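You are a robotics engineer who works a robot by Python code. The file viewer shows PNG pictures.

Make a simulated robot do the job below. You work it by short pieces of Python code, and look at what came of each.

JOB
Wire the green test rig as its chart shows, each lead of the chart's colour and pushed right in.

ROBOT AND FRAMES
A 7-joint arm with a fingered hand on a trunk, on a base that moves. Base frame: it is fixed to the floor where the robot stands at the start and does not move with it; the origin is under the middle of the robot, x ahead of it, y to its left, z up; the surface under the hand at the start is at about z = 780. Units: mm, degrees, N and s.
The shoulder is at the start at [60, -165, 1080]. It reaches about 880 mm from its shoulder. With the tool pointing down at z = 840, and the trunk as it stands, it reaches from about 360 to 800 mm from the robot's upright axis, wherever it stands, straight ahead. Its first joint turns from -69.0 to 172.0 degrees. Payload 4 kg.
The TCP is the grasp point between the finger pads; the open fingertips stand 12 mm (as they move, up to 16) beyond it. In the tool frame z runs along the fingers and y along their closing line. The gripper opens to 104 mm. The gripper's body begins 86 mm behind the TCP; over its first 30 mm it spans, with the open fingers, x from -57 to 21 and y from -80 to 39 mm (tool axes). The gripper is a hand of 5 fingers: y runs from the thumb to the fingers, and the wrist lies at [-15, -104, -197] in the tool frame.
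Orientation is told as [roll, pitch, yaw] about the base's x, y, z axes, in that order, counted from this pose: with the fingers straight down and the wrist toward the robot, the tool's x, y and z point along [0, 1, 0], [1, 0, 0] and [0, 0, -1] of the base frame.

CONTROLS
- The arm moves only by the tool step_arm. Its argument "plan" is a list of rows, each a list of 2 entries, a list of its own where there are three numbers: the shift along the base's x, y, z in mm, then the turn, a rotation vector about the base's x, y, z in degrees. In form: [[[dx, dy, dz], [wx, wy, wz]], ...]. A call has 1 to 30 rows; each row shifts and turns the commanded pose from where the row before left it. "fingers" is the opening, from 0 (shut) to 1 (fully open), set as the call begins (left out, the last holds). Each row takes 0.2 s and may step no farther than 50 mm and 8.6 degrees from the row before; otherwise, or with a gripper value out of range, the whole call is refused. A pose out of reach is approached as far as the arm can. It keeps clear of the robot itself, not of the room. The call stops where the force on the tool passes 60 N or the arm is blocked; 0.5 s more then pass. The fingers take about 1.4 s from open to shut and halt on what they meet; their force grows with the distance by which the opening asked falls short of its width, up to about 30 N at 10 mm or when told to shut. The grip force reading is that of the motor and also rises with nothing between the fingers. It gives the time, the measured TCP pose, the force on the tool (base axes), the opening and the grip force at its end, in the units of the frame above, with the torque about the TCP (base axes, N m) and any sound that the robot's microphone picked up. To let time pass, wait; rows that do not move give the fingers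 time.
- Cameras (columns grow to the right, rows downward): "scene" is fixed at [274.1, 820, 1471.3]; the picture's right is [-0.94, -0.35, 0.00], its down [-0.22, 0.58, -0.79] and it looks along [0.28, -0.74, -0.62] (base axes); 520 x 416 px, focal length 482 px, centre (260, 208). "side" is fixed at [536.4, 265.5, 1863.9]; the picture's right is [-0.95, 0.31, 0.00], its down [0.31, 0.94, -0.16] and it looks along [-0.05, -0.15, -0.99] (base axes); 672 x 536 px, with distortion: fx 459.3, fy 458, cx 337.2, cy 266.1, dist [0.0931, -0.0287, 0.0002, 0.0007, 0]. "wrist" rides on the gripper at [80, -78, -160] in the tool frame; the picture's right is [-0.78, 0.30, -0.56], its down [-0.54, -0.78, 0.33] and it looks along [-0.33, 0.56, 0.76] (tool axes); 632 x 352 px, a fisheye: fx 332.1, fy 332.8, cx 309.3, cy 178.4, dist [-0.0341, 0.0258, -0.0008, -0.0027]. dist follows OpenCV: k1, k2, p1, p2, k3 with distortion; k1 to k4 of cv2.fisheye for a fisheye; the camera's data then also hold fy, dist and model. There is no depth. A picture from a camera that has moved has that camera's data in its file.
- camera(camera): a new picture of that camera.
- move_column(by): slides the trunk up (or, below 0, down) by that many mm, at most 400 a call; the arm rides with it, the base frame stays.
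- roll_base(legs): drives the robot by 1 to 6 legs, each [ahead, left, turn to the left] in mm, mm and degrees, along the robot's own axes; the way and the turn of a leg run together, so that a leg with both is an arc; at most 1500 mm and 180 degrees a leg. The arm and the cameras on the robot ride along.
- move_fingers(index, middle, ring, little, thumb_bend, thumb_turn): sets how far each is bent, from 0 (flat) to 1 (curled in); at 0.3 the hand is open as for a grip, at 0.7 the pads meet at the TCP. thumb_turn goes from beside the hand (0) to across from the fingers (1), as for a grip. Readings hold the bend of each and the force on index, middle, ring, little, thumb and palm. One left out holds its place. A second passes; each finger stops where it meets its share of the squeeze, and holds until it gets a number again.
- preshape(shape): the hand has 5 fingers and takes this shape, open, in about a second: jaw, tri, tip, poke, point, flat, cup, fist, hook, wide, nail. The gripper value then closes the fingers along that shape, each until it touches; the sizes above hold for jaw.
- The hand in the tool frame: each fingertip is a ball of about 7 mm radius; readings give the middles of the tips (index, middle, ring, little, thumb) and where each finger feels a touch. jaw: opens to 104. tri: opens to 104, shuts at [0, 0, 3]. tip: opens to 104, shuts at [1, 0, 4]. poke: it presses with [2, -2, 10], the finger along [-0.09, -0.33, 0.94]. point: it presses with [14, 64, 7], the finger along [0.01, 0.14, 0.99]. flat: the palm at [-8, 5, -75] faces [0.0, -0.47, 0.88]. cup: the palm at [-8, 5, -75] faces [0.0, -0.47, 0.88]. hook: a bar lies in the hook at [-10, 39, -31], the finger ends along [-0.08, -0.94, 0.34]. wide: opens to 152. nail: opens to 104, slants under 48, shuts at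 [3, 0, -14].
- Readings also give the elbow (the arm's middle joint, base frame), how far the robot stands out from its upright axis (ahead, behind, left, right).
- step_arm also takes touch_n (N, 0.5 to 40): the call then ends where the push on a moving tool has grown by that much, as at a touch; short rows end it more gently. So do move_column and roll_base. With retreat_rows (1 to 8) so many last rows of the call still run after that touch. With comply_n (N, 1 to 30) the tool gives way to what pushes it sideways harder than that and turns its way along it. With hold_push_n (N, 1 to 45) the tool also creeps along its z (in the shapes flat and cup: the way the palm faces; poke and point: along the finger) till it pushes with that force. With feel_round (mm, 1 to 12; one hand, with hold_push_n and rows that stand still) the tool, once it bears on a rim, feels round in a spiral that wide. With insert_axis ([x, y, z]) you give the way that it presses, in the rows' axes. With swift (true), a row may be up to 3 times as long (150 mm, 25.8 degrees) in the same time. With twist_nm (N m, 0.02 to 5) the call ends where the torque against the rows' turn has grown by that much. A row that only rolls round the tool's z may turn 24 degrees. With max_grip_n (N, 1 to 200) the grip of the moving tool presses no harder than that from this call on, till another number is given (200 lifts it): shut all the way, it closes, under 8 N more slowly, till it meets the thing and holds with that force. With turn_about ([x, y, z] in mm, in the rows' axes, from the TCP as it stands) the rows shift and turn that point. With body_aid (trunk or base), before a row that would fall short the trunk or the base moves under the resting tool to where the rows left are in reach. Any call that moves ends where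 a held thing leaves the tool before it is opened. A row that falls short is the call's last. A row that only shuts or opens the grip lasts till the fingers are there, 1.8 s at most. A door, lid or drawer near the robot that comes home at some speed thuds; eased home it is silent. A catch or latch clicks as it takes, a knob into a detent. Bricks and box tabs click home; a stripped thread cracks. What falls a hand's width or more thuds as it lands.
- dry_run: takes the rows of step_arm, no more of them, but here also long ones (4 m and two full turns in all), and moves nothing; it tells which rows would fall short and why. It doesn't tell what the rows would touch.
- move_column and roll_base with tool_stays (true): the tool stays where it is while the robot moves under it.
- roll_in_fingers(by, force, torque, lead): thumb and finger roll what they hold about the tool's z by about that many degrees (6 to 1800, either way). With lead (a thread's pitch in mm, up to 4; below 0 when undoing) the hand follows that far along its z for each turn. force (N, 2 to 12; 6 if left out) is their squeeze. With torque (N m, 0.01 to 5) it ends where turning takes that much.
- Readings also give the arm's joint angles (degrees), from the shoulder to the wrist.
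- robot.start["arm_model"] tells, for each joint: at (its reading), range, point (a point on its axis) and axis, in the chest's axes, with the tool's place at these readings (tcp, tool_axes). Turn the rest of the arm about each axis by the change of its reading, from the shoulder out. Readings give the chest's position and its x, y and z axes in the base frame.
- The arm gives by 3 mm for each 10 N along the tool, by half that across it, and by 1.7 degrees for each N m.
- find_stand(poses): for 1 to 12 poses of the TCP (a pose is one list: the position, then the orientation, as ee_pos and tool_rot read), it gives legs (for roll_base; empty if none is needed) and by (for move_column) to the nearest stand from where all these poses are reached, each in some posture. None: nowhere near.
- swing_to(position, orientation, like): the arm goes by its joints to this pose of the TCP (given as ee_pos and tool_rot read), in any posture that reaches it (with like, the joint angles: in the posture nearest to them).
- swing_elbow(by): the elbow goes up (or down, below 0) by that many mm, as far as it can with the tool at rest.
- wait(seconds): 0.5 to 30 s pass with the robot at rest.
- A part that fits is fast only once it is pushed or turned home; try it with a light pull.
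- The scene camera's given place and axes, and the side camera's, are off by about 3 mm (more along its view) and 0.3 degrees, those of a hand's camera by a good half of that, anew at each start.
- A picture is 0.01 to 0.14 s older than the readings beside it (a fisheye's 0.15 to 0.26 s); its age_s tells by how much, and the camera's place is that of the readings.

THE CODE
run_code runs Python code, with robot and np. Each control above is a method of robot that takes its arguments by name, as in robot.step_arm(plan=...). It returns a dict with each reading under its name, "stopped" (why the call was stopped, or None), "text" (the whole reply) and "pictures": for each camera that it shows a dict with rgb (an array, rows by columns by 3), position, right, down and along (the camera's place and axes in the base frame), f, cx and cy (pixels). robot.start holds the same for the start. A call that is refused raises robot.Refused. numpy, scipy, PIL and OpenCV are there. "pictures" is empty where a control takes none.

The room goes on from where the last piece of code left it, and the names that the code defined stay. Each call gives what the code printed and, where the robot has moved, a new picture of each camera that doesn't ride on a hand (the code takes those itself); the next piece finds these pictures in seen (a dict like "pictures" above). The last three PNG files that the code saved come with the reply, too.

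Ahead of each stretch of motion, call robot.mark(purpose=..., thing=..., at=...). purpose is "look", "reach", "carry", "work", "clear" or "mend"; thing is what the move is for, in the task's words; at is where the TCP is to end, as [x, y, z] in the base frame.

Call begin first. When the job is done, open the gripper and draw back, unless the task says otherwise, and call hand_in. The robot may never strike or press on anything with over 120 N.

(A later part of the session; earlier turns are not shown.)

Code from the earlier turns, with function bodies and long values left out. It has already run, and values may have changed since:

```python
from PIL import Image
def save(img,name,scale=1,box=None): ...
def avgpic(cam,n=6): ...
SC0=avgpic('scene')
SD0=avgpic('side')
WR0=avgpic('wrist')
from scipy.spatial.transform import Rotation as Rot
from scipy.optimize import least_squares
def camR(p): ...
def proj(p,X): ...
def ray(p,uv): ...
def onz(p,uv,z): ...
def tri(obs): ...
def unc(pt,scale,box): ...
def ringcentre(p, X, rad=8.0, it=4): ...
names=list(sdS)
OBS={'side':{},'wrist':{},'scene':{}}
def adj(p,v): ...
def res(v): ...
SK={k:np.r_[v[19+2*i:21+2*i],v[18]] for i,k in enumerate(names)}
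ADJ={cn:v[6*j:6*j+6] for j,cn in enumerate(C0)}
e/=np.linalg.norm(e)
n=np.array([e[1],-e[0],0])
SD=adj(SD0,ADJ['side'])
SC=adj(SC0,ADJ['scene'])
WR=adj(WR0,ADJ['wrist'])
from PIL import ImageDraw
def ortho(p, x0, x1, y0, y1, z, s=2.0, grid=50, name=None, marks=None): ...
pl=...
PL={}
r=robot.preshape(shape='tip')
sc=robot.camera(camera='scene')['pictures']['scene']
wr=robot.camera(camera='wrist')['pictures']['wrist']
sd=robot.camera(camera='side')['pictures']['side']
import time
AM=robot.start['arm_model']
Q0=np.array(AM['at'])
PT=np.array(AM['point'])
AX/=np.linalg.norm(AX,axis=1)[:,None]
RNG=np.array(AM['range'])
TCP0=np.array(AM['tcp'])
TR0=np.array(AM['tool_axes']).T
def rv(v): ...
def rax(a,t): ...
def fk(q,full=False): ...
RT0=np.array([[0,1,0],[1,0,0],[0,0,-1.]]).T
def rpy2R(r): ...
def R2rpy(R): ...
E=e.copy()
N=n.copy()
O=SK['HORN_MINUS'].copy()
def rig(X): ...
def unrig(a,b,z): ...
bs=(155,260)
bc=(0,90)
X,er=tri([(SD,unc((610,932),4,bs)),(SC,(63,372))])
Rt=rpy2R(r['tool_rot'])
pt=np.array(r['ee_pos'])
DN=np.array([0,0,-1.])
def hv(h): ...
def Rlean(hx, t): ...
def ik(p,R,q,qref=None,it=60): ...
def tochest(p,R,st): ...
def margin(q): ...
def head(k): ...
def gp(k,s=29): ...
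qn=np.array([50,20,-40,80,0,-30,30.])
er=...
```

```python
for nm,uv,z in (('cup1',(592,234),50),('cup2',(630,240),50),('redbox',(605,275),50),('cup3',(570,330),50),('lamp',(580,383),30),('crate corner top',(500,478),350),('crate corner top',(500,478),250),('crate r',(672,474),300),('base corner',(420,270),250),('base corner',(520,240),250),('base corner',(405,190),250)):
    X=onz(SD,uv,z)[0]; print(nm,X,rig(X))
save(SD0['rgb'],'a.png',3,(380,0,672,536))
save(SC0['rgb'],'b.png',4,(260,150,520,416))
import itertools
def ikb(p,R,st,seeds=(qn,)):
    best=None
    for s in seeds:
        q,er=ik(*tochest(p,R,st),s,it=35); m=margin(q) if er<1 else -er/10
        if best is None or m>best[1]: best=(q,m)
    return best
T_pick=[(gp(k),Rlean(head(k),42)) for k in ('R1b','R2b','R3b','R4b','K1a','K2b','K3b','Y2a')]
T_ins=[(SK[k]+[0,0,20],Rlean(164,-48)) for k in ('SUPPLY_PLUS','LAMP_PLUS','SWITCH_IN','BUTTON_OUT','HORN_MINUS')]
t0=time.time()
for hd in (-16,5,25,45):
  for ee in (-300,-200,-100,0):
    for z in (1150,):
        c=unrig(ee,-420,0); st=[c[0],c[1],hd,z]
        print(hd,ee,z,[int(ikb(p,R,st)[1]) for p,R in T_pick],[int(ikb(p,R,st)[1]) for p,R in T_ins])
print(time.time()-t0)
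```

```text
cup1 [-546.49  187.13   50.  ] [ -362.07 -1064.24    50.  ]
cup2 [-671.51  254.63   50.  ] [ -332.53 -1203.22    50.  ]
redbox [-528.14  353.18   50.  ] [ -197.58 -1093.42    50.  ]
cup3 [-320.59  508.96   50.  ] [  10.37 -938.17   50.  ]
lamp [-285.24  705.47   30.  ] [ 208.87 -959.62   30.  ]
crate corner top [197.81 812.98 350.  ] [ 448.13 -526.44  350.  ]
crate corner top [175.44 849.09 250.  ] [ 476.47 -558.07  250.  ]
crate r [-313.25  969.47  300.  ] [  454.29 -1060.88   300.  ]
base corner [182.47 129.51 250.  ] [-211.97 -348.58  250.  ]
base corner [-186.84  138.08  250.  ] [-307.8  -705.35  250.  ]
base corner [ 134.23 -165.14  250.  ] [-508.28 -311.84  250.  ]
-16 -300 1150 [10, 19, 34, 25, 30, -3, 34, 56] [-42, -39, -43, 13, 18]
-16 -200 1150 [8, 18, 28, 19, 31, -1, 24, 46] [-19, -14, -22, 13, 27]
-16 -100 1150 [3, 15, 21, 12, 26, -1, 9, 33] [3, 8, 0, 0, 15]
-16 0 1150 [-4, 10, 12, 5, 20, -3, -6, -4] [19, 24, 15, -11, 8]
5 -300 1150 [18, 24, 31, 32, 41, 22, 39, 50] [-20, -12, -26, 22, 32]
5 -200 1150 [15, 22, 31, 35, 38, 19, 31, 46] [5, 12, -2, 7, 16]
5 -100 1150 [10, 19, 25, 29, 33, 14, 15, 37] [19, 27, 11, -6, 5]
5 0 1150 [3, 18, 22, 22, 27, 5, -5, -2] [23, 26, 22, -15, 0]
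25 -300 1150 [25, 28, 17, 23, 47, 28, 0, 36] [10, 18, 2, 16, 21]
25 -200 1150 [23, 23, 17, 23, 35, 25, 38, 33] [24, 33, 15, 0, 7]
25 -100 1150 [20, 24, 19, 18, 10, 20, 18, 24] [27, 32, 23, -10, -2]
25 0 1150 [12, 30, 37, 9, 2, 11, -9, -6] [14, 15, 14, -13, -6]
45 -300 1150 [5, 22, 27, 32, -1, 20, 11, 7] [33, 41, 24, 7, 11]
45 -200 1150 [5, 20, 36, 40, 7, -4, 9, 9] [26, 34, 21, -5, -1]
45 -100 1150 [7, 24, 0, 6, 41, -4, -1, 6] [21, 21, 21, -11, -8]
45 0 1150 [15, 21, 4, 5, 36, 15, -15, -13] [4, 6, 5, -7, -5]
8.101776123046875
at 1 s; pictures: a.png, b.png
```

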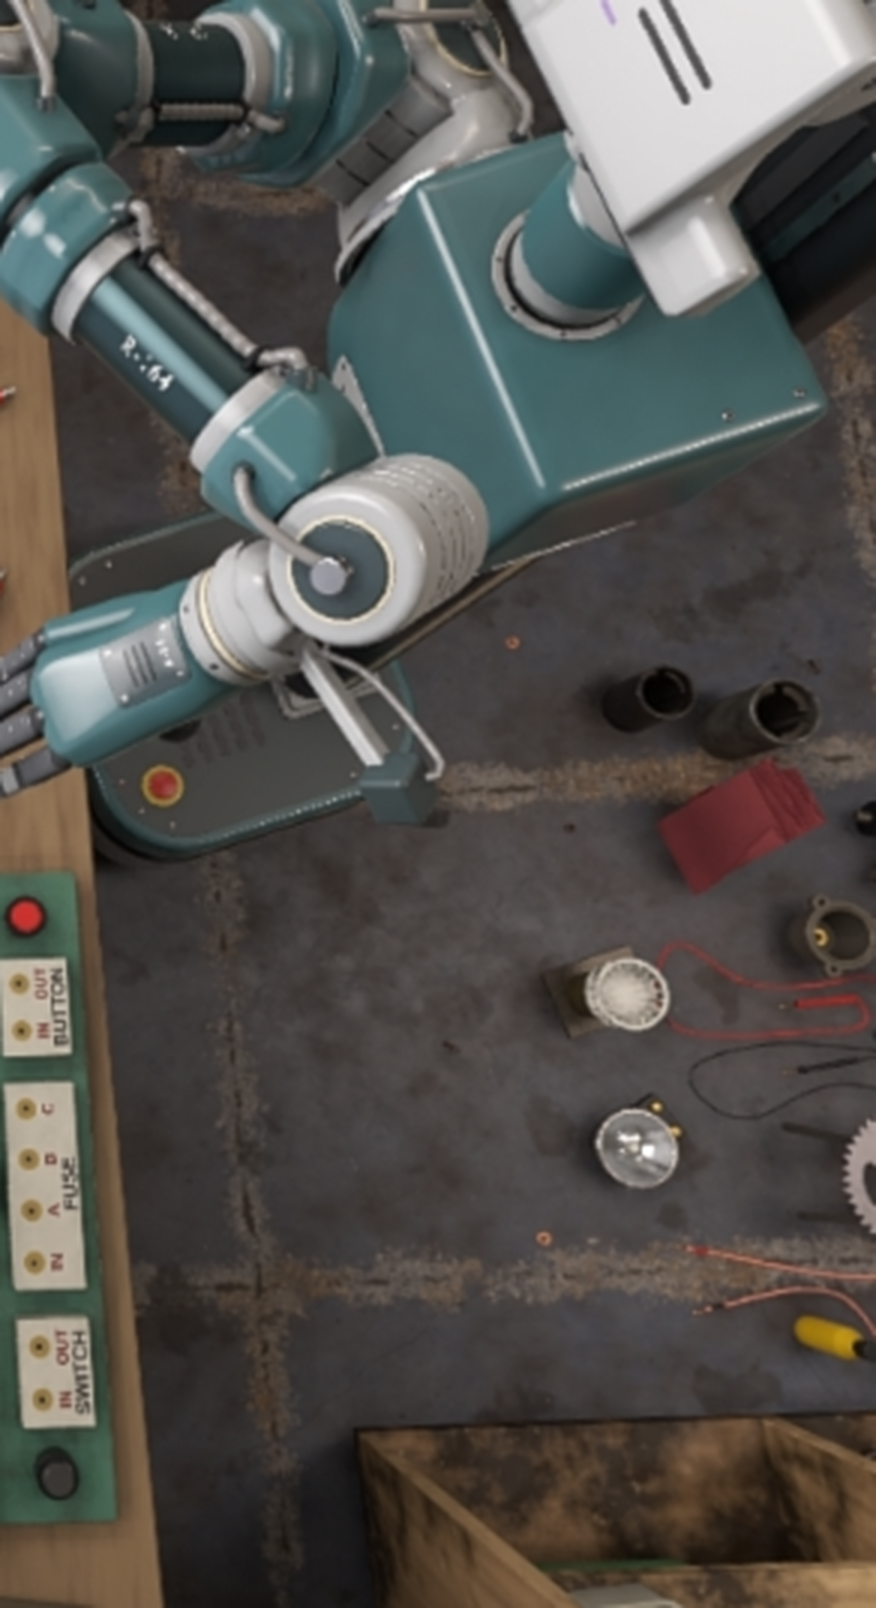

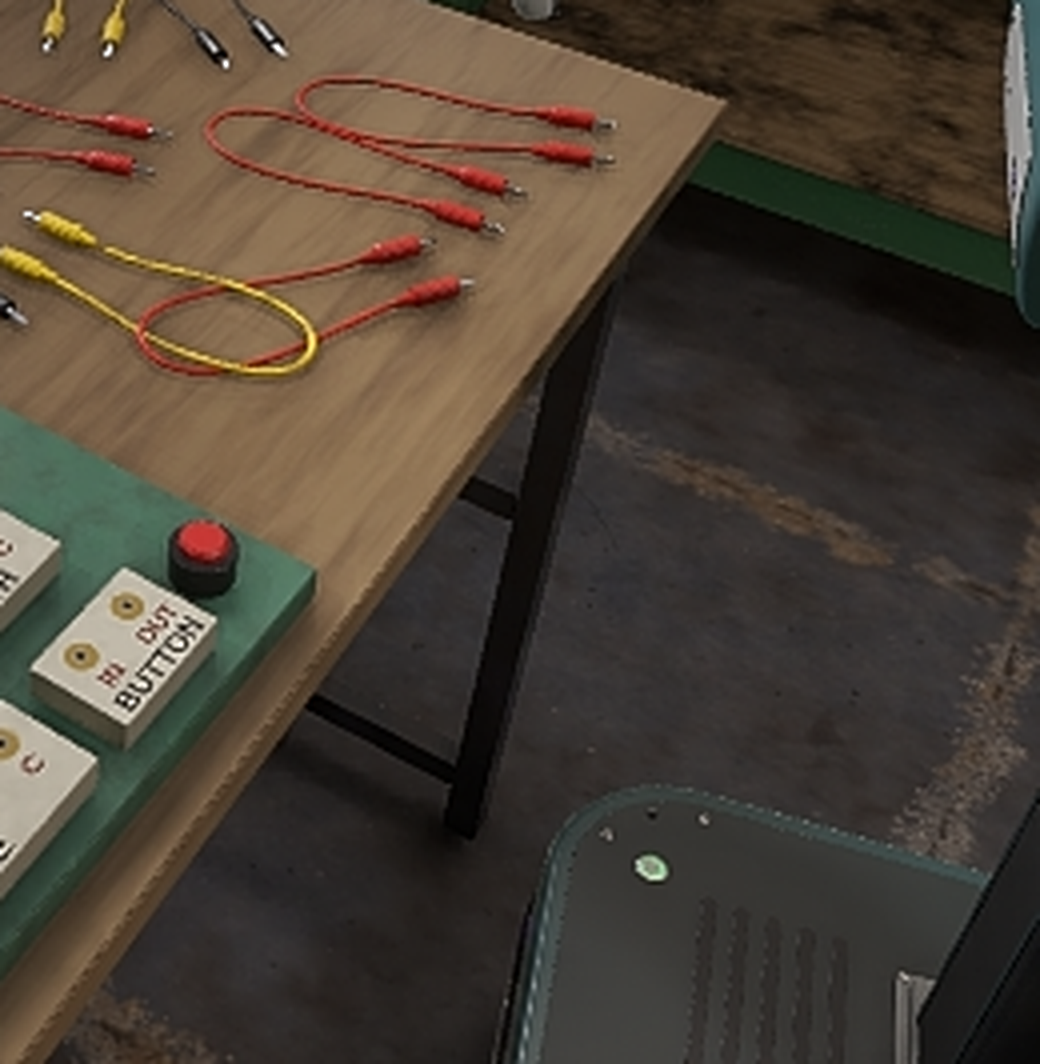

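```python
print('leg',rig(onz(SC,(375,359.5),0)[0]),'bar',rig(onz(SC,(340,326),150)[0]),rig(onz(SC,(372,343),150)[0]))
seeds=(qn,np.array([30,60,-60,100,90,-70,0.]),np.array([30,60,-60,100,-60,-60,0.]))
def show(st):
    print('STAND',np.round(st))
    print(' picks',[int(ikb(p,R,st,seeds[:2])[1]) for p,R in T_pick])
    for nm,P in (('centre',unrig(170,-85,806)),('right',unrig(-170,-100,786))):
        print(' A',nm,[(h,int(ikb(P,Rlean(h,42),st,seeds)[1])) for h in range(14,360,30)])
    for k in ('LAMP_PLUS','SWITCH_IN','BUTTON_OUT','HORN_MINUS'):
        print(' ins',k,[(h,int(ikb(SK[k]+[0,0,20],Rlean(h,-48),st,seeds)[1])) for h in range(104,300,30)])
    print(' B Y1',[int(ikb(gp(k),Rlean(head(k)+180,-50),st,seeds)[1]) for k in ('Y1a','Y1b','Y3a','Y3b')],' A',[int(ikb(gp(k),Rlean(head(k),42),st,seeds)[1]) for k in ('Y1a','Y1b','Y3a','Y3b')])
for ee,nn,hd,z in ((-250,-440,28,1180),(-250,-440,28,1280)):
    c=unrig(ee,nn,0); show([c[0],c[1],hd,z])
```

```text
leg [-563.73 -170.75    0.  ] bar [-505.23  -46.45  150.  ] [-507.98 -163.73  150.  ]
STAND [  84.  119.   28. 1180.]
 picks [22, 31, 10, 17, 43, 24, 44, 14]
 A centre [(14, 10), (44, 13), (74, 30), (104, 40), (134, 53), (164, 45), (194, 22), (224, -5), (254, -8), (284, -9), (314, -13), (344, -1)]
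 A right [(14, 13), (44, 5), (74, 5), (104, 11), (134, 23), (164, 35), (194, 40), (224, 25), (254, 17), (284, 13), (314, 13), (344, 11)]
 ins LAMP_PLUS [(104, -14), (134, 15), (164, 31), (194, 44), (224, 44), (254, 38), (284, -6)]
 ins SWITCH_IN [(104, -33), (134, -2), (164, 16), (194, 30), (224, 39), (254, 36), (284, 19)]
 ins BUTTON_OUT [(104, 7), (134, 18), (164, 10), (194, 4), (224, 9), (254, 22), (284, 38)]
 ins HORN_MINUS [(104, 13), (134, 27), (164, 17), (194, 18), (224, 30), (254, 49), (284, 32)]
 B Y1 [13, 14, 33, 30]  A [11, 10, -5, 0]
STAND [  84.  119.   28. 1280.]
 picks [21, 38, 15, 11, 44, 7, 40, 43]
 A centre [(14, 9), (44, 14), (74, 26), (104, 41), (134, 47), (164, 36), (194, -3), (224, -9), (254, -13), (284, -13), (314, -12), (344, -17)]
 A right [(14, 21), (44, 23), (74, 19), (104, 25), (134, 40), (164, 52), (194, 41), (224, 27), (254, 20), (284, 16), (314, 13), (344, 9)]
 ins LAMP_PLUS [(104, -16), (134, 5), (164, 26), (194, 39), (224, 39), (254, -1), (284, -10)]
 ins SWITCH_IN [(104, -31), (134, -18), (164, 12), (194, 27), (224, 35), (254, 30), (284, -3)]
 ins BUTTON_OUT [(104, 7), (134, 23), (164, 25), (194, 20), (224, 24), (254, 36), (284, 52)]
 ins HORN_MINUS [(104, 19), (134, 35), (164, 31), (194, 32), (224, 44), (254, 61), (284, 32)]
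 B Y1 [31, 31, 43, 39]  A [13, 12, -9, -6]
at 1 s; pictures: none, as the robot has not moved
```

```python
from scipy.spatial.transform import Slerp, RotationSpline
from scipy.interpolate import CubicSpline, PchipInterpolator
LAST=[r]
def cur(): q=LAST[0]; return np.array(q['ee_pos'],float),rpy2R(q['tool_rot'])
def brief(q,extra=()):
    ks=['time','stopped','ee_pos','tool_rot','wrist_force','finger_gap','grasp_force','finger forces','joint angles']+list(extra)
    print('; '.join('%s %s'%(k,q.get(k)) for k in ks))
    known=set(robot.start.keys())
    for k in q:
        if k not in known: print('   ',k,':',q[k])
def path(way,start=None,ds=40.,da=7.5,ease=True,nmin=2):
    p0,R0=start if start is not None else cur()
    P=[np.array(p0,float)]+[np.array(w[0],float) for w in way]; Rs=[R0]
    for w in way: Rs.append(w[1] if len(w)>1 and w[1] is not None else Rs[-1])
    d=[max(np.linalg.norm(P[i+1]-P[i])/ds,np.degrees(Rot.from_matrix(Rs[i+1]@Rs[i].T).magnitude())/da,1e-3) for i in range(len(P)-1)]
    T=np.r_[0,np.cumsum(d)]
    fp=PchipInterpolator(T,np.array(P)) if len(P)>2 else (lambda t:P[0]+np.outer(t/T[-1],P[1]-P[0]))
    fr=Slerp(T,Rot.from_matrix(Rs))
    for n in range(max(nmin,int(np.ceil(T[-1]))),200):
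        w=np.ones(n)
        if ease and n>=4: w[0]=w[-1]=0.45
        if ease and n>=8: w[1]=w[-2]=0.85; w[0]=w[-1]=0.35
        t=np.clip(np.r_[0,np.cumsum(w)]/w.sum()*T[-1],0,T[-1]); pp=fp(t); rr=fr(t)
        dp=np.diff(pp,axis=0); dr=np.degrees((rr[1:]*rr[:-1].inv()).as_rotvec())
        if np.linalg.norm(dp,axis=1).max()<=min(49.5,ds*1.2) and np.linalg.norm(dr,axis=1).max()<=min(8.5,da*1.13): break
    return [[a.round(3).tolist(),b.round(3).tolist()] for a,b in zip(dp,dr)],list(zip(pp,rr.as_matrix()))
def step(rows,show=True,**kw):
    for i in range(0,len(rows),30):
        q=robot.step_arm(plan=rows[i:i+30],**kw); LAST[0]=q
        if q['stopped']: break
    if show: brief(q)
    return q
def dry(rows):
    d=robot.dry_run(plan=rows[:30]); print('DRY:',d['text'][:600]); return d
Z0=[[0,0,0],[0,0,0]]
PC=np.array([0.3,0,3.5])   # middle of the pinch in the tool frame
def tcp_for(G,R): return np.array(G)-R@PC
def pic(cam):
    p=robot.camera(camera=cam)['pictures'][cam]
    return adj(p,ADJ[cam]) if cam!='wrist' else wadj(p)
Rs0=rpy2R(robot.start['tool_rot'])
WADJ=np.r_[Rs0.T@ADJ['wrist'][:3],Rs0.T@ADJ['wrist'][3:]]
def wadj(p):
    R=cur()[1]; q=adj(p,np.r_[R@WADJ[:3],R@WADJ[3:]]); q['raw']={k:p[k] for k in ('position','right','down','along')}; q['tool']=cur(); return q
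def hand_spheres(gap=11):
    h=gap/2+7; o=h-12.5
    return {'itip':([0.3,h,3.5],7),'iDIP':([2,21+o*.7,-9],8),'iPIP':([4,33+o*.3,-32],9),'iMCP':([9,29,-85],12),'iP1':([6,32,-58],10),
     'ttip':([0,-h,3],7),'tIP':([0,-24+-o*.75,-17],9.5),'tMCP':([0,-33-o*.4,-48],12),'tbase':([0,-38,-85],17),
     'mPIP':([-10,38,-30],9),'mDIP':([-10,6,-26],8.5),'rPIP':([-28,36,-38],9),'rDIP':([-27,8,-36],8.5),'lPIP':([-46,30,-48],9),'lDIP':([-41,8,-45],8),
     'lMCP':([-47,20,-88],12),'palm1':([-42,-20,-105],17),'palm2':([5,-10,-110],20),'flange':([-15,-60,-140],42),'cam':([85,-87,-170],26),'drum':([-15,-104,-197],68)}
def lows(p,R,gap=11,k=6):
    L=sorted(((p+R@np.array(c))[2]-rad,nm) for nm,(c,rad) in hand_spheres(gap).items()); return [(nm,round(z,1)) for z,nm in L[:k]]
G=gp('R3a',29); G[2]=788; Rg=Rlean(head('R3a'),42)
print(lows(tcp_for(G,Rg),Rg,24),R2rpy(Rg))
rows,poses=path([(tcp_for(G,Rg)+[0,0,45],Rg)]); print(len(rows)); d=dry(rows); print(d.keys())
```

```text
[('itip', np.float64(781.0)), ('ttip', np.float64(781.2)), ('lPIP', np.float64(786.3)), ('lDIP', np.float64(788.4)), ('iDIP', np.float64(790.4)), ('rDIP', np.float64(790.6))] [42.   -0.   78.45]
12
DRY: every row is in reach
fingertips at the last pose, as now bent (base frame): [[349.0, -81.0, 834.0], [373.0, -150.0, 862.0], [389.0, -156.0, 856.0], [399.0, -160.0, 853.0], [326.0, -196.0, 834.0]]
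dict_keys(['stopped', 'text', 'every row is in reach', 'fingertips at the last pose, as now bent (base frame)', 'pictures'])
at 1 s; pictures: scene, side
```

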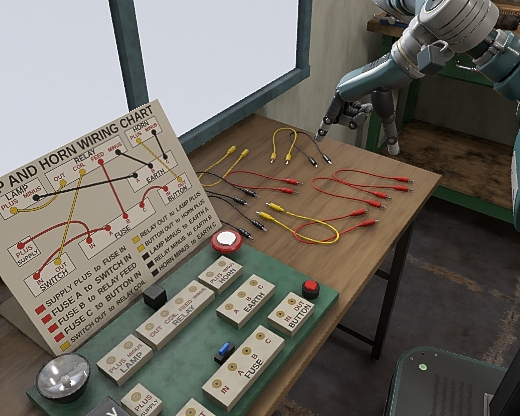

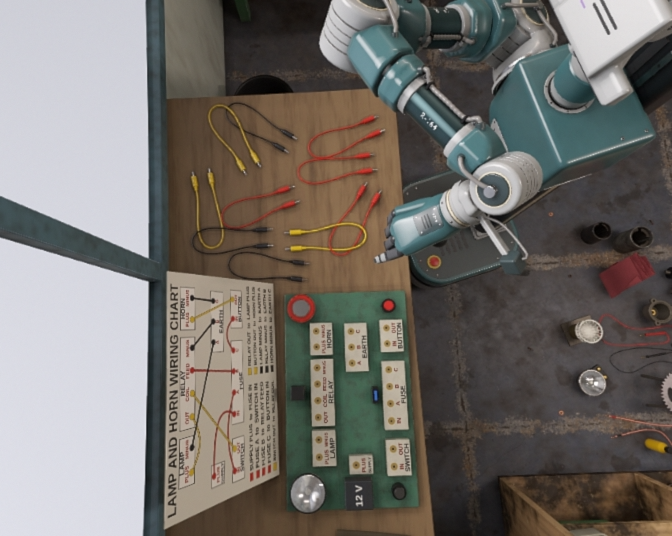

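```python
rows,poses=path([(tcp_for(G,Rg)+[0,0,35],Rg)])
robot.mark(purpose='reach',thing='red lead, first plug',at=tcp_for(G,Rg).round().tolist())
q=step(rows,fingers=0.25); print(q['fingertips'],q['elbow'],q['chest position'],list(q['pictures']))
w=pic('wrist')
def overlay(p,pts,name=None,scale=2,box=None,lines=(),col=(0,255,0)):
    im=Image.fromarray(p['rgb']); box=box or (0,0,im.width,im.height); box=tuple(int(b) for b in box); im=im.crop(box)
    im=im.resize((int(im.width*scale),int(im.height*scale)),Image.BICUBIC); d=ImageDraw.Draw(im)
    f=lambda X:(proj(p,X)-box[:2]+.5)*scale-.5
    if len(pts):
        for u,v_ in f(pts): d.ellipse([u-2.5,v_-2.5,u+2.5,v_+2.5],outline=col)
    for L in lines: d.line([tuple(x) for x in f(L)],fill=(0,255,255))
    if name: im.save(name)
    return im
p,R=cur()
overlay(w,[p+R@np.array(t) for t in q['fingertips']]+[x for k in ('R3a','R3b','R4a','R4b','R2a','R2b') for x in PL[k]],'a.png',2)
overlay(pic('scene'),[p+R@np.array(c) for c,rad in hand_spheres(26).values()],'b.png',5,(270,50,470,230))
```

```text
time 4.3; stopped None; ee_pos [338.5, -138.0, 826.6]; tool_rot [42.1, -0.1, 78.5]; wrist_force [-0.4, -0.6, 0.0]; finger_gap 27.0; grasp_force 0.1; finger forces [0.1, 0.0, 0.1, 0.1, 0.0, 0.1]; joint angles [55.2, 63.4, -66.9, 107.0, 126.8, -78.9, -30.3]
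    joints allow a turn about the tool's z of : [220.0, -130.0]
[[-0.7, 18.9, 3.1], [-9.0, -4.2, -47.4], [-24.9, -6.7, -56.6], [-37.1, -8.0, -61.9], [-0.5, -21.4, 2.9]] [200.2, -462.6, 992.7] [1.2, -2.8, 1081.0] []
at 4 s; pictures: scene, side, a.png, b.png
```

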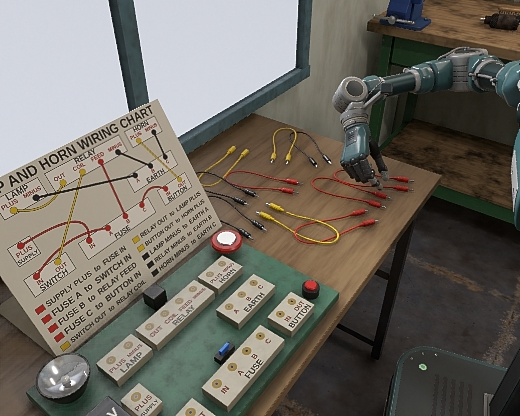

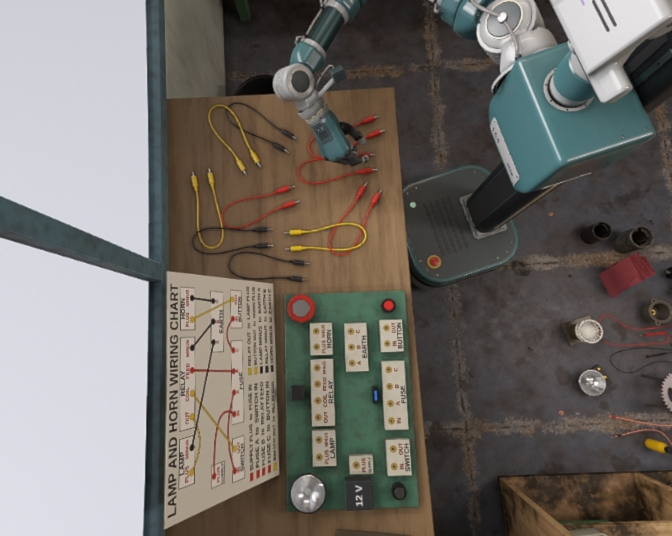

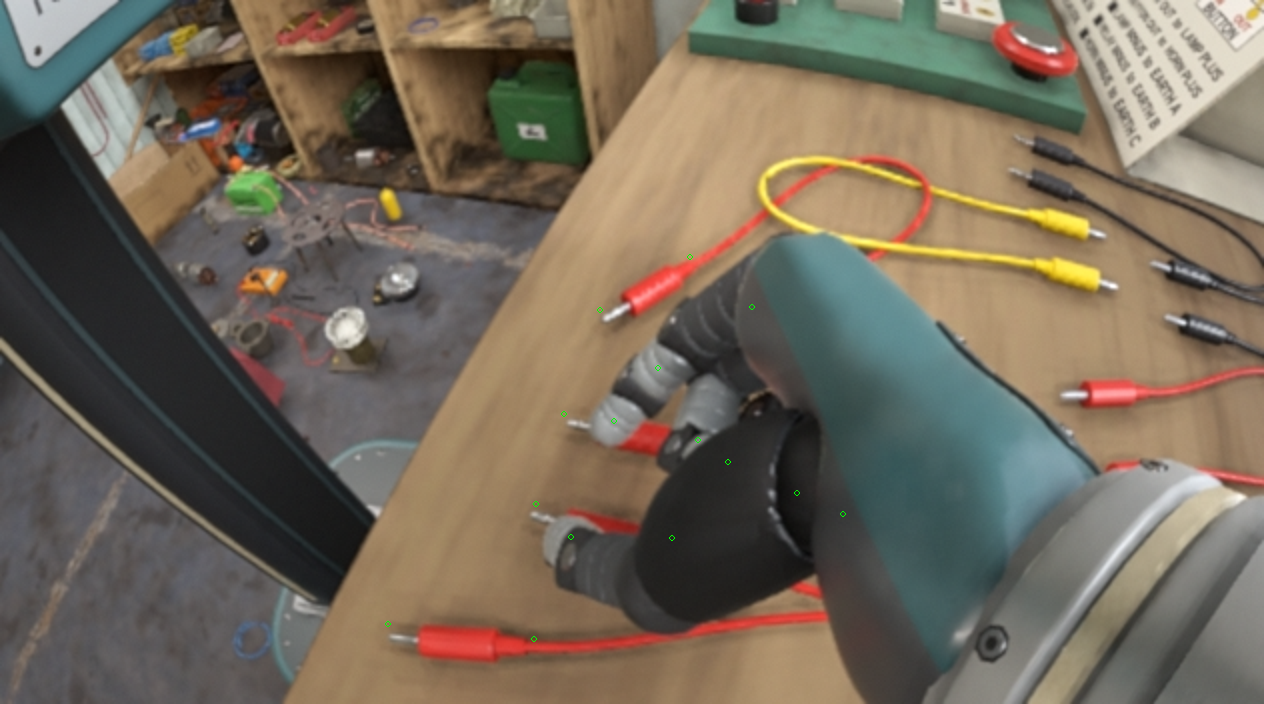

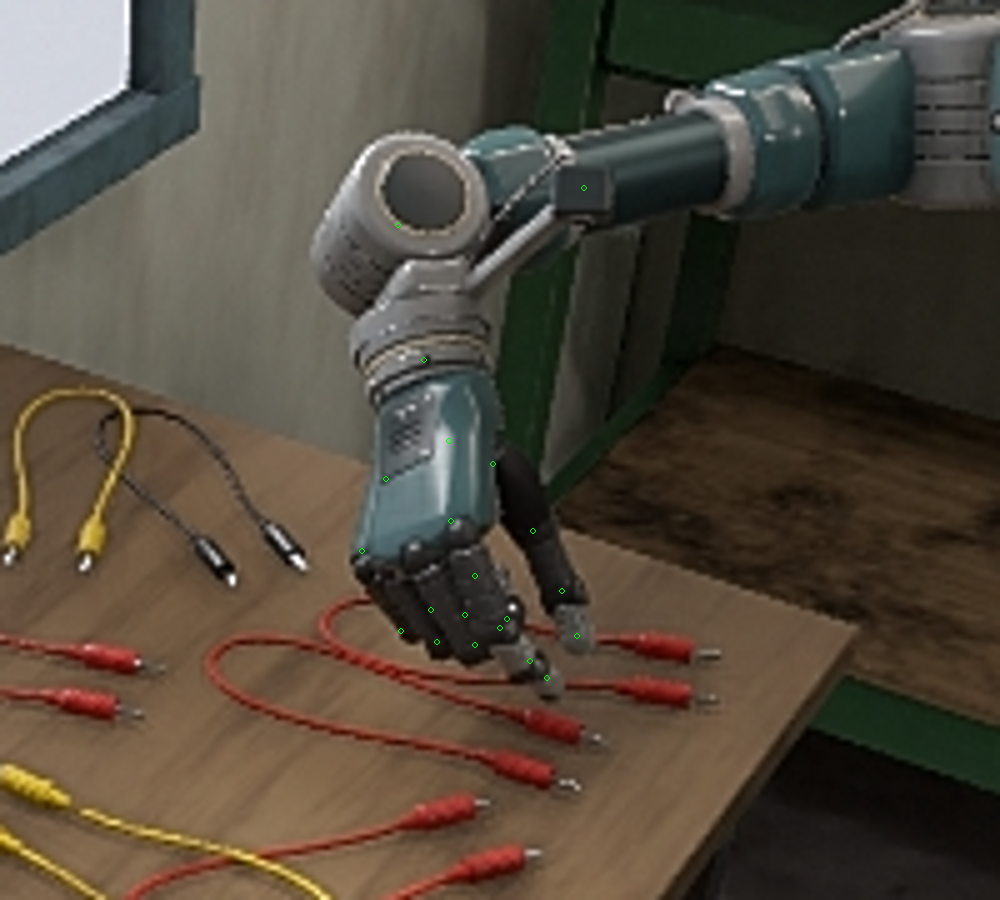

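```python
W1=w
def rawcam(p):
    q=dict(p); q.update(p.get('raw',{})); return q
WR0['tool']=(np.array(robot.start['ee_pos']),Rs0)
VIEWS={'side':SD0,'scene':SC0,'w0':WR0,'w1':rawcam(W1)}
OB=[]  # (view, landmark, uv, sigma)
for cn,vn in (('side','side'),('scene','scene'),('wrist','w0')):
    for k,u in OBS[cn].items(): OB.append((vn,k,u,0.2))
w1={'R4b':(388,638),'R3a':(530,514),'R3b':(566,422),'R2b':(602,320),'R1b':(1061,396),'K2a':(1164,316),'K2b':(1150,263),'Y1a':(1118,287),'Y1b':(1107,236),'K1a':(1009,171),'K1b':(1014,137)}
sc1={'R4b':(1286,467),'R3a':(1166,514),'R3b':(1134,564),'R2b':(1092,634),'R1b':(654,484),'K2a':(437,503),'K2b':(381,547),'Y1a':(471,542),'Y1b':(418,591),'K1a':(478,690),'K1b':(405,739)}
LM={k:SK[k].copy() for k in names}
for k in w1:
    LM['t'+k]=PL[k][0].copy()
    OB.append(('w1','t'+k,unc(w1[k],2,(0,0)),1.0)); OB.append(('side','t'+k,unc(pl[k][0],5.5,(175,85)),0.5)); OB.append(('scene','t'+k,unc(sc1[k],5.5,(180,105)),0.6))
TOOLOB=[(np.array([-0.7,18.9,3.1]),unc((617,421),2,(0,0)),1.5)]
def viewadj(vn,v,pv=None):
    p=VIEWS[vn]
    if vn=='side': return adj(p,v[0:6])
    if vn=='scene': return adj(p,v[6:12])
    R=p['tool'][1]; a=np.r_[R@v[12:15],R@v[15:18]]
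    return adj(p,a if pv is None else a+pv)
def bundle(verbose=True):
    global WADJ,SD,SC,ZS,ZP
    lms=list(LM); wv=[k for k in VIEWS if k[0]=='w']; o=20+2*len(lms)
    def unpack(v): return {k:np.r_[v[20+2*i:22+2*i],v[18] if k in names else v[19]] for i,k in enumerate(lms)}
    def f(v):
        P=unpack(v); r_=list(v[:18]/np.r_[[2.5]*3,[.25]*3,[2.5]*3,[.25]*3,[1.5]*3,[.15]*3])
        for vn in VIEWS:
            pv=None
            if vn in wv: j=wv.index(vn); pv=v[o+6*j:o+6*j+6]; r_+=list(pv/np.r_[[.3]*3,[.06]*3])
            c=viewadj(vn,v,pv); ob=[x for x in OB if x[0]==vn]
            if ob: r_+=list(((proj(c,[P[x[1]] for x in ob])-[x[2] for x in ob])/np.array([x[3] for x in ob])[:,None]).ravel())
        c=viewadj('w1',v); p,R=VIEWS['w1']['tool']
        for X,u,s in TOOLOB: r_+=list((proj(c,p+R@X)[0]-u)/s)
        return np.array(r_)
    v0=np.r_[np.zeros(18),819,786,np.concatenate([LM[k][:2] for k in lms]),np.zeros(6*len(wv))]
    so=least_squares(f,v0,loss='soft_l1'); v=so.x; P=unpack(v); LM.update(P)
    for k in names: SK[k]=P[k]
    ADJ['side']=v[:6]; ADJ['scene']=v[6:12]; WADJ=v[12:18]; SD=adj(SD0,v[:6]); SC=adj(SC0,v[6:12]); ZS=v[18]; ZP=v[19]
    if verbose: print(v[:18].reshape(3,6),'zs',v[18],'zp',v[19],'rms',np.sqrt(np.mean(so.fun**2))); print(v[o:].reshape(-1,6))
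bundle()
for k,(a,b) in pl.items():
    A=onz(SD,unc(a,5.5,(175,85)),ZP)[0]; B=onz(SD,unc(b,5.5,(175,85)),ZP)[0]
    if k in ('R3a','Y1a','K1b'): print(k,A-PL[k][0])
    PL[k]=(A,B)
print(SK['HORN_MINUS'],SK['SWITCH_IN'])
w=pic('wrist')
overlay(w,[x for k in ('R3a','R3b','R4a','R4b','R2a','R2b') for x in PL[k]],'a.png',4,(170,110,420,352),lines=[PL[k] for k in ('R3a','R3b','R4b','R2b')])
```

```text
[[ 0.52  1.49  0.18  0.01 -0.09  0.03]
 [ 2.95  1.47 -3.44  0.26 -0.04  0.11]
 [-2.05  0.19  0.2   0.01 -0.   -0.02]] zs 816.9133772748186 zp 783.0609863982199 rms 0.3573129255700084
[[-0.03 -0.09  0.09 -0.02 -0.01 -0.01]
 [-0.01  0.05 -0.06  0.    0.01  0.01]]
Y1a [ 1.64 -2.25 -2.94]
K1b [ 1.57 -1.74 -2.94]
R3a [ 0.64 -2.66 -2.94]
[578.19 233.5  816.91] [507.36 554.93 816.91]
at 4 s; pictures: a.png
```

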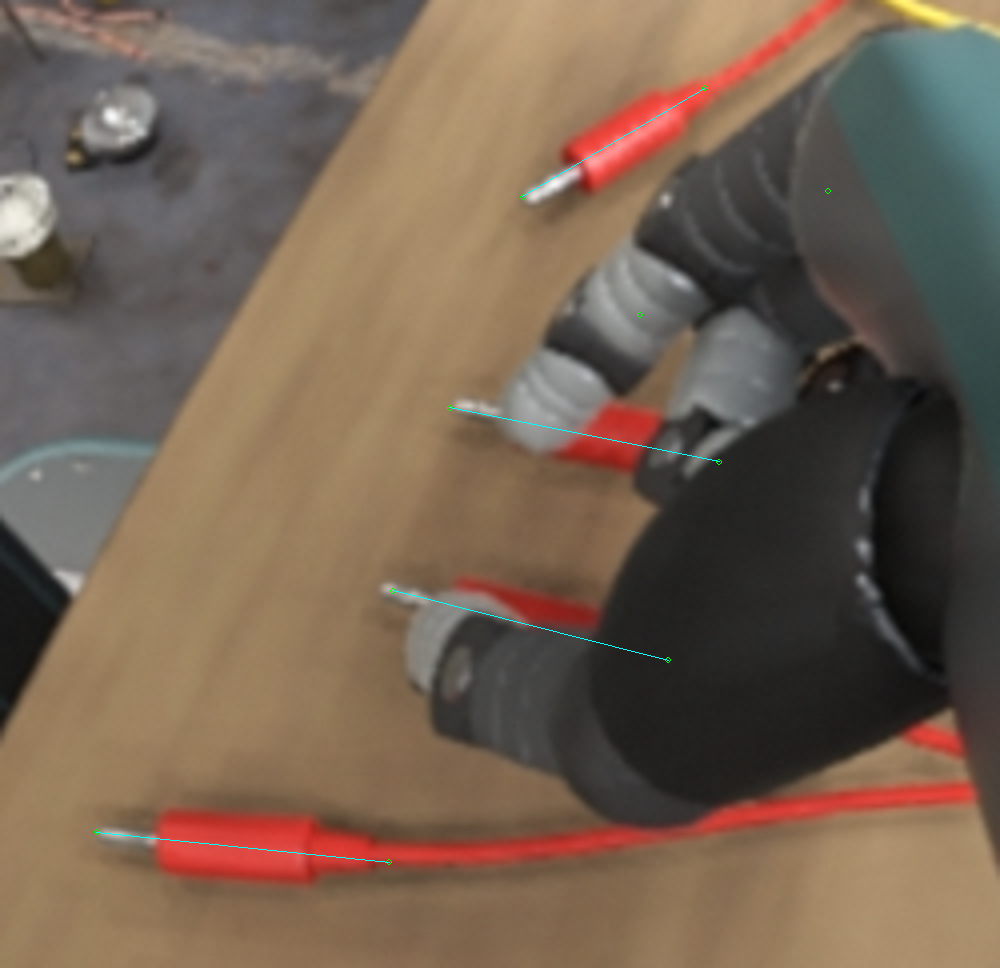

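```python
PC=np.array([-0.5,-1.0,3.0])
G=gp('R3a',28); G[2]=784.5; Rg=Rlean(head('R3a'),42); T=tcp_for(G,Rg)
rows,_=path([(T+[0,0,6],Rg)],ds=12)
rows+= [[[0,0,-1.2],[0,0,0]]]*7
robot.mark(purpose='reach',thing='red lead, first plug',at=T.round().tolist())
q=step(rows,touch_n=2); print(q['text'])
p,R=cur(); print([p+R@np.array(t) for t in q['fingertips']])
w=pic('wrist'); overlay(w,[p+R@PC],'a.png',4,(200,130,420,340),lines=[PL['R3a']])
```

```text
time 6.6; stopped stopped in row 5: the force on the tool changed by as much as was asked; the commanded pose now lies on the row's line, as far along as the tool got; ee_pos [340.1, -140.1, 791.7]; tool_rot [42.1, -0.1, 78.5]; wrist_force [0.2, 0.8, 0.3]; finger_gap 27.0; grasp_force 0.1; finger forces [0.0, 0.0, 0.0, 0.1, 0.1, 0.1]; joint angles [52.0, 62.1, -67.9, 104.2, 124.7, -77.7, -33.9]
    joints allow a turn about the tool's z of : [220.0, -130.0]
    stopped in row 5 : the force on the tool changed by as much as was asked; the commanded pose now lies on the row's line, as far along as the tool got
time: 6.6
ee_pos: [340.1, -140.1, 791.7]
tool_rot: [42.1, -0.1, 78.5]
wrist_force: [0.2, 0.8, 0.3]
wrist_torque: [-0.03, 0.01, 0.01]
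finger_gap: 27.0
grasp_force: 0.1
shape: tip
bend: [0.6, 0.93, 0.95, 0.96, 0.59, 1.0]
finger forces: [0.0, 0.0, 0.0, 0.1, 0.1, 0.1]
fingertips: [[-0.7, 18.9, 3.1], [-9.0, -4.2, -47.4], [-24.9, -6.7, -56.6], [-37.1, -8.0, -61.9], [-0.5, -21.4, 2.9]]
joint angles: [52.0, 62.1, -67.9, 104.2, 124.7, -77.7, -33.9]
elbow: [203.2, -457.0, 975.3]
joints allow a turn about the tool's z of: [220.0, -130.0]
trunk travel left (down, up): [-575.0, 335.0]
robot x, y, heading: [-2.6, 2.2, 0.2]
stands out: [517.0, 240.0, 240.0, 535.0]
chest position: [1.3, -2.8, 1080.9]
chest axes: [[1.0, 0.0, -0.002], [0.0, 1.0, 0.0032], [0.002, -0.0032, 1.0]]
stopped in row 5: the force on the tool changed by as much as was asked; the commanded pose now lies on the row's line, as far along as the tool got
[array([ 342.34, -121.26,  788.96]), array([ 376.94, -151.93,  820.83]), array([ 394.04, -157.96,  816.99]), array([ 406.14, -161.74,  812.74]), array([ 334.29, -160.75,  789.18])]
at 7 s; pictures: scene, side, a.png
```

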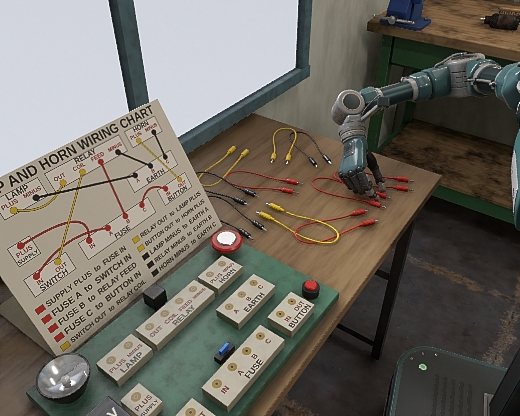

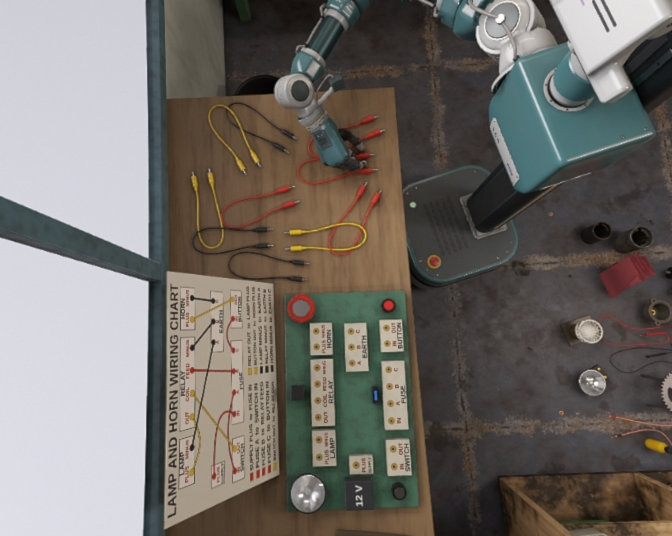

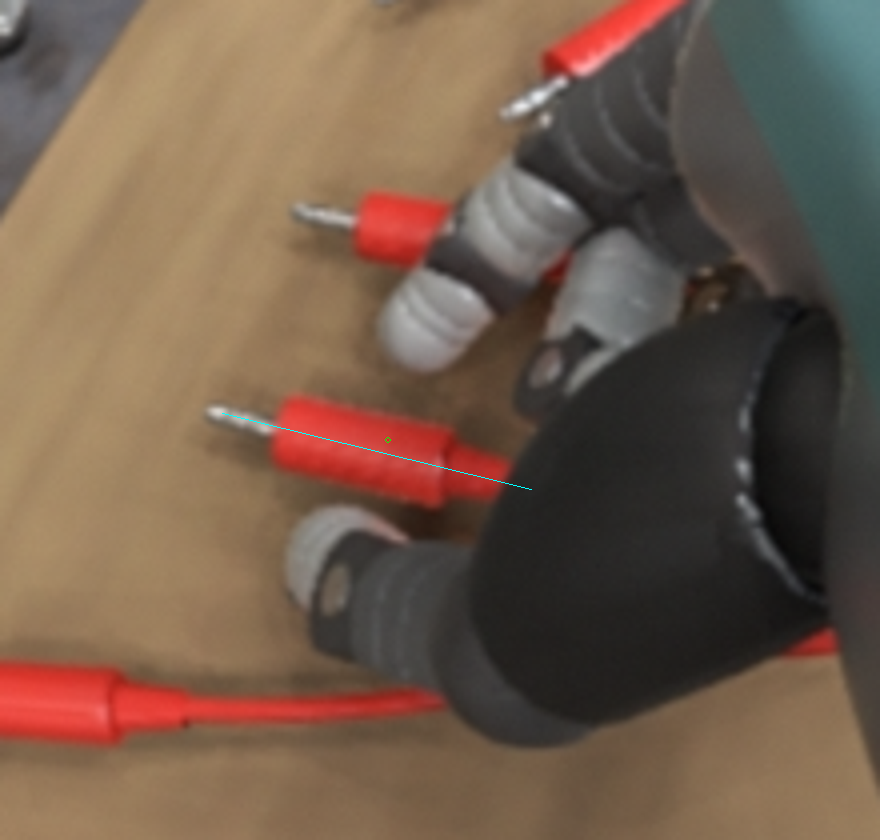

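```python
q=step([[[0,0,-0.6],[0,0,0]]]*6+[Z0]*3,touch_n=2.5); print(q['text'][-400:])
p,R=cur(); print([p+R@np.array(t) for t in q['fingertips']])
```

```text
time 7.7; stopped stopped in row 3: the force on the tool changed by as much as was asked; the commanded pose now lies on the row's line, as far along as the tool got; ee_pos [340.1, -140.4, 792.4]; tool_rot [41.9, 0.0, 78.5]; wrist_force [0.4, -0.6, 3.5]; finger_gap 24.6; grasp_force 0.1; finger forces [0.0, 0.0, 0.0, 0.1, 3.1, 0.0]; joint angles [52.0, 62.1, -67.8, 104.0, 124.7, -77.8, -34.0]
    touch : [None, None, None, None, [-4.9, -22.1, 11.5]]
    joints allow a turn about the tool's z of : [220.0, -130.0]
    stopped in row 3 : the force on the tool changed by as much as was asked; the commanded pose now lies on the row's line, as far along as the tool got
220.0, -130.0]
trunk travel left (down, up): [-575.0, 335.0]
robot x, y, heading: [-2.6, 2.2, 0.2]
stands out: [518.0, 240.0, 240.0, 534.0]
chest position: [1.2, -2.8, 1081.0]
chest axes: [[1.0, 0.0, -0.002], [0.0, 1.0, 0.0031], [0.002, -0.0031, 1.0]]
stopped in row 3: the force on the tool changed by as much as was asked; the commanded pose now lies on the row's line, as far along as the tool got
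[array([ 342.35, -121.57,  789.63]), array([ 376.85, -152.16,  821.67]), array([ 393.97, -158.2 ,  817.9 ]), array([ 406.07, -161.99,  813.7 ]), array([ 332.88, -160.06,  790.53])]
at 8 s; pictures: scene, side
```

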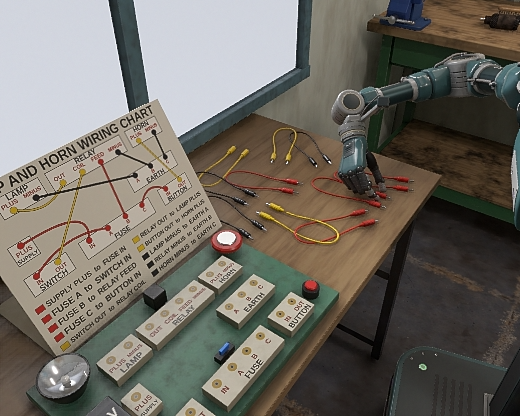

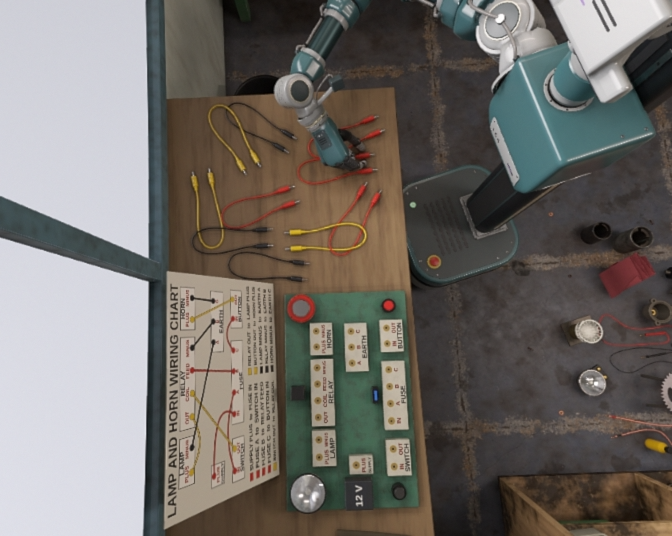

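```python
robot.mark(purpose='reach',thing='red lead, first plug: close the pinch',at=cur()[0].round().tolist())
q=step([Z0]*3,fingers=0.0,max_grip_n=14); print(q['fingertips'],q['bend'])
p,R=cur()
w=pic('wrist'); overlay(w,[p+R@np.array(q['fingertips'][i]) for i in (0,4)],'a.png',5,(230,170,380,310),lines=[PL['R3a']])
```

```text
time 9.8; stopped None; ee_pos [339.7, -140.7, 792.3]; tool_rot [42.2, -0.2, 78.4]; wrist_force [-0.6, 0.1, 1.0]; finger_gap 8.6; grasp_force 5.6; finger forces [4.7, 0.0, 0.1, 0.0, 5.1, 0.1]; joint angles [52.0, 62.1, -67.8, 104.0, 124.8, -77.7, -34.1]
    mean force : [0.18, 0.09, 1.47]
    touch : [[-0.2, 4.7, 5.9], None, None, None, [-0.6, -6.3, 5.4]]
    joints allow a turn about the tool's z of : [220.0, -130.0]
[[1.2, 9.2, 3.5], [-9.6, -3.0, -54.8], [-24.7, -7.7, -62.9], [-36.4, -6.7, -68.4], [1.3, -10.8, 3.6]] [0.68, 0.98, 1.0, 1.0, 0.67, 1.0]
at 10 s; pictures: scene, side, a.png
```

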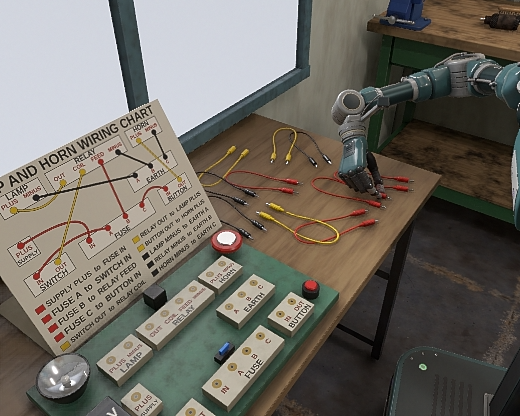

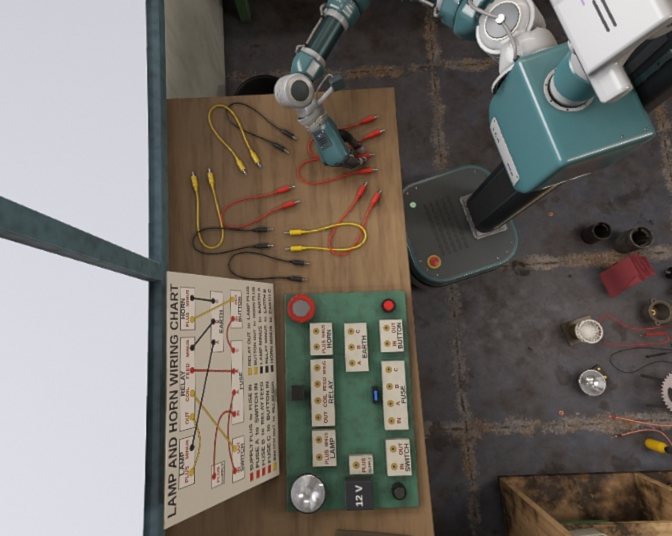

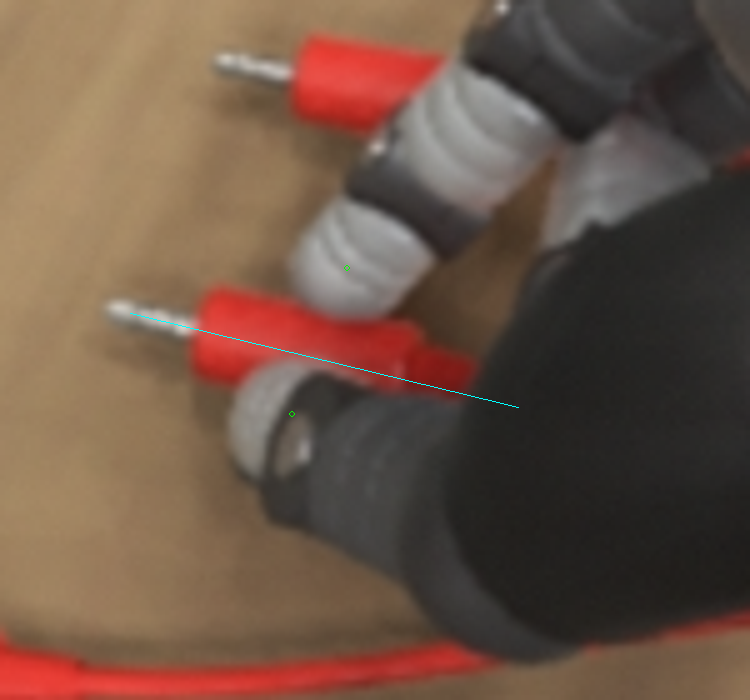

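```python
p0,R0=cur()
robot.mark(purpose='carry',thing='red lead, first plug',at=(p0+[0,0,120]).round().tolist())
q=step([[[0,0,dz],[0,0,0]] for dz in (4,8,14,22,28,28,16)]); print(q['fingertips'])
p,R=cur()
w=pic('wrist'); overlay(w,[p+R@np.array(q['fingertips'][i]) for i in (0,4)],'a.png',5,(230,170,380,310),lines=[[p+R@R0.T@(x-p0) for x in PL['R3a']]])
overlay(pic('scene'),[],'b.png',5,(280,60,450,230))
```

```text
time 11.1; stopped stopped in row 4: the held thing left the tool; the commanded pose is now the measured one; ee_pos [341.0, -140.2, 807.0]; tool_rot [42.2, -0.2, 78.3]; wrist_force [-0.1, -0.3, 0.6]; finger_gap 0.0; grasp_force 5.2; finger forces [0.0, 0.0, 0.0, 0.0, 0.1, 0.0]; joint angles [52.6, 62.7, -66.5, 105.3, 125.4, -78.6, -32.4]
    joints allow a turn about the tool's z of : [220.0, -130.0]
    stopped in row 4 : the held thing left the tool; the commanded pose is now the measured one
[[0.4, 5.3, 4.4], [-8.5, -3.1, -47.2], [-24.7, -7.1, -55.0], [-36.6, -8.0, -62.3], [-0.5, -7.1, 3.0]]
at 11 s; pictures: scene, side, a.png, b.png
```

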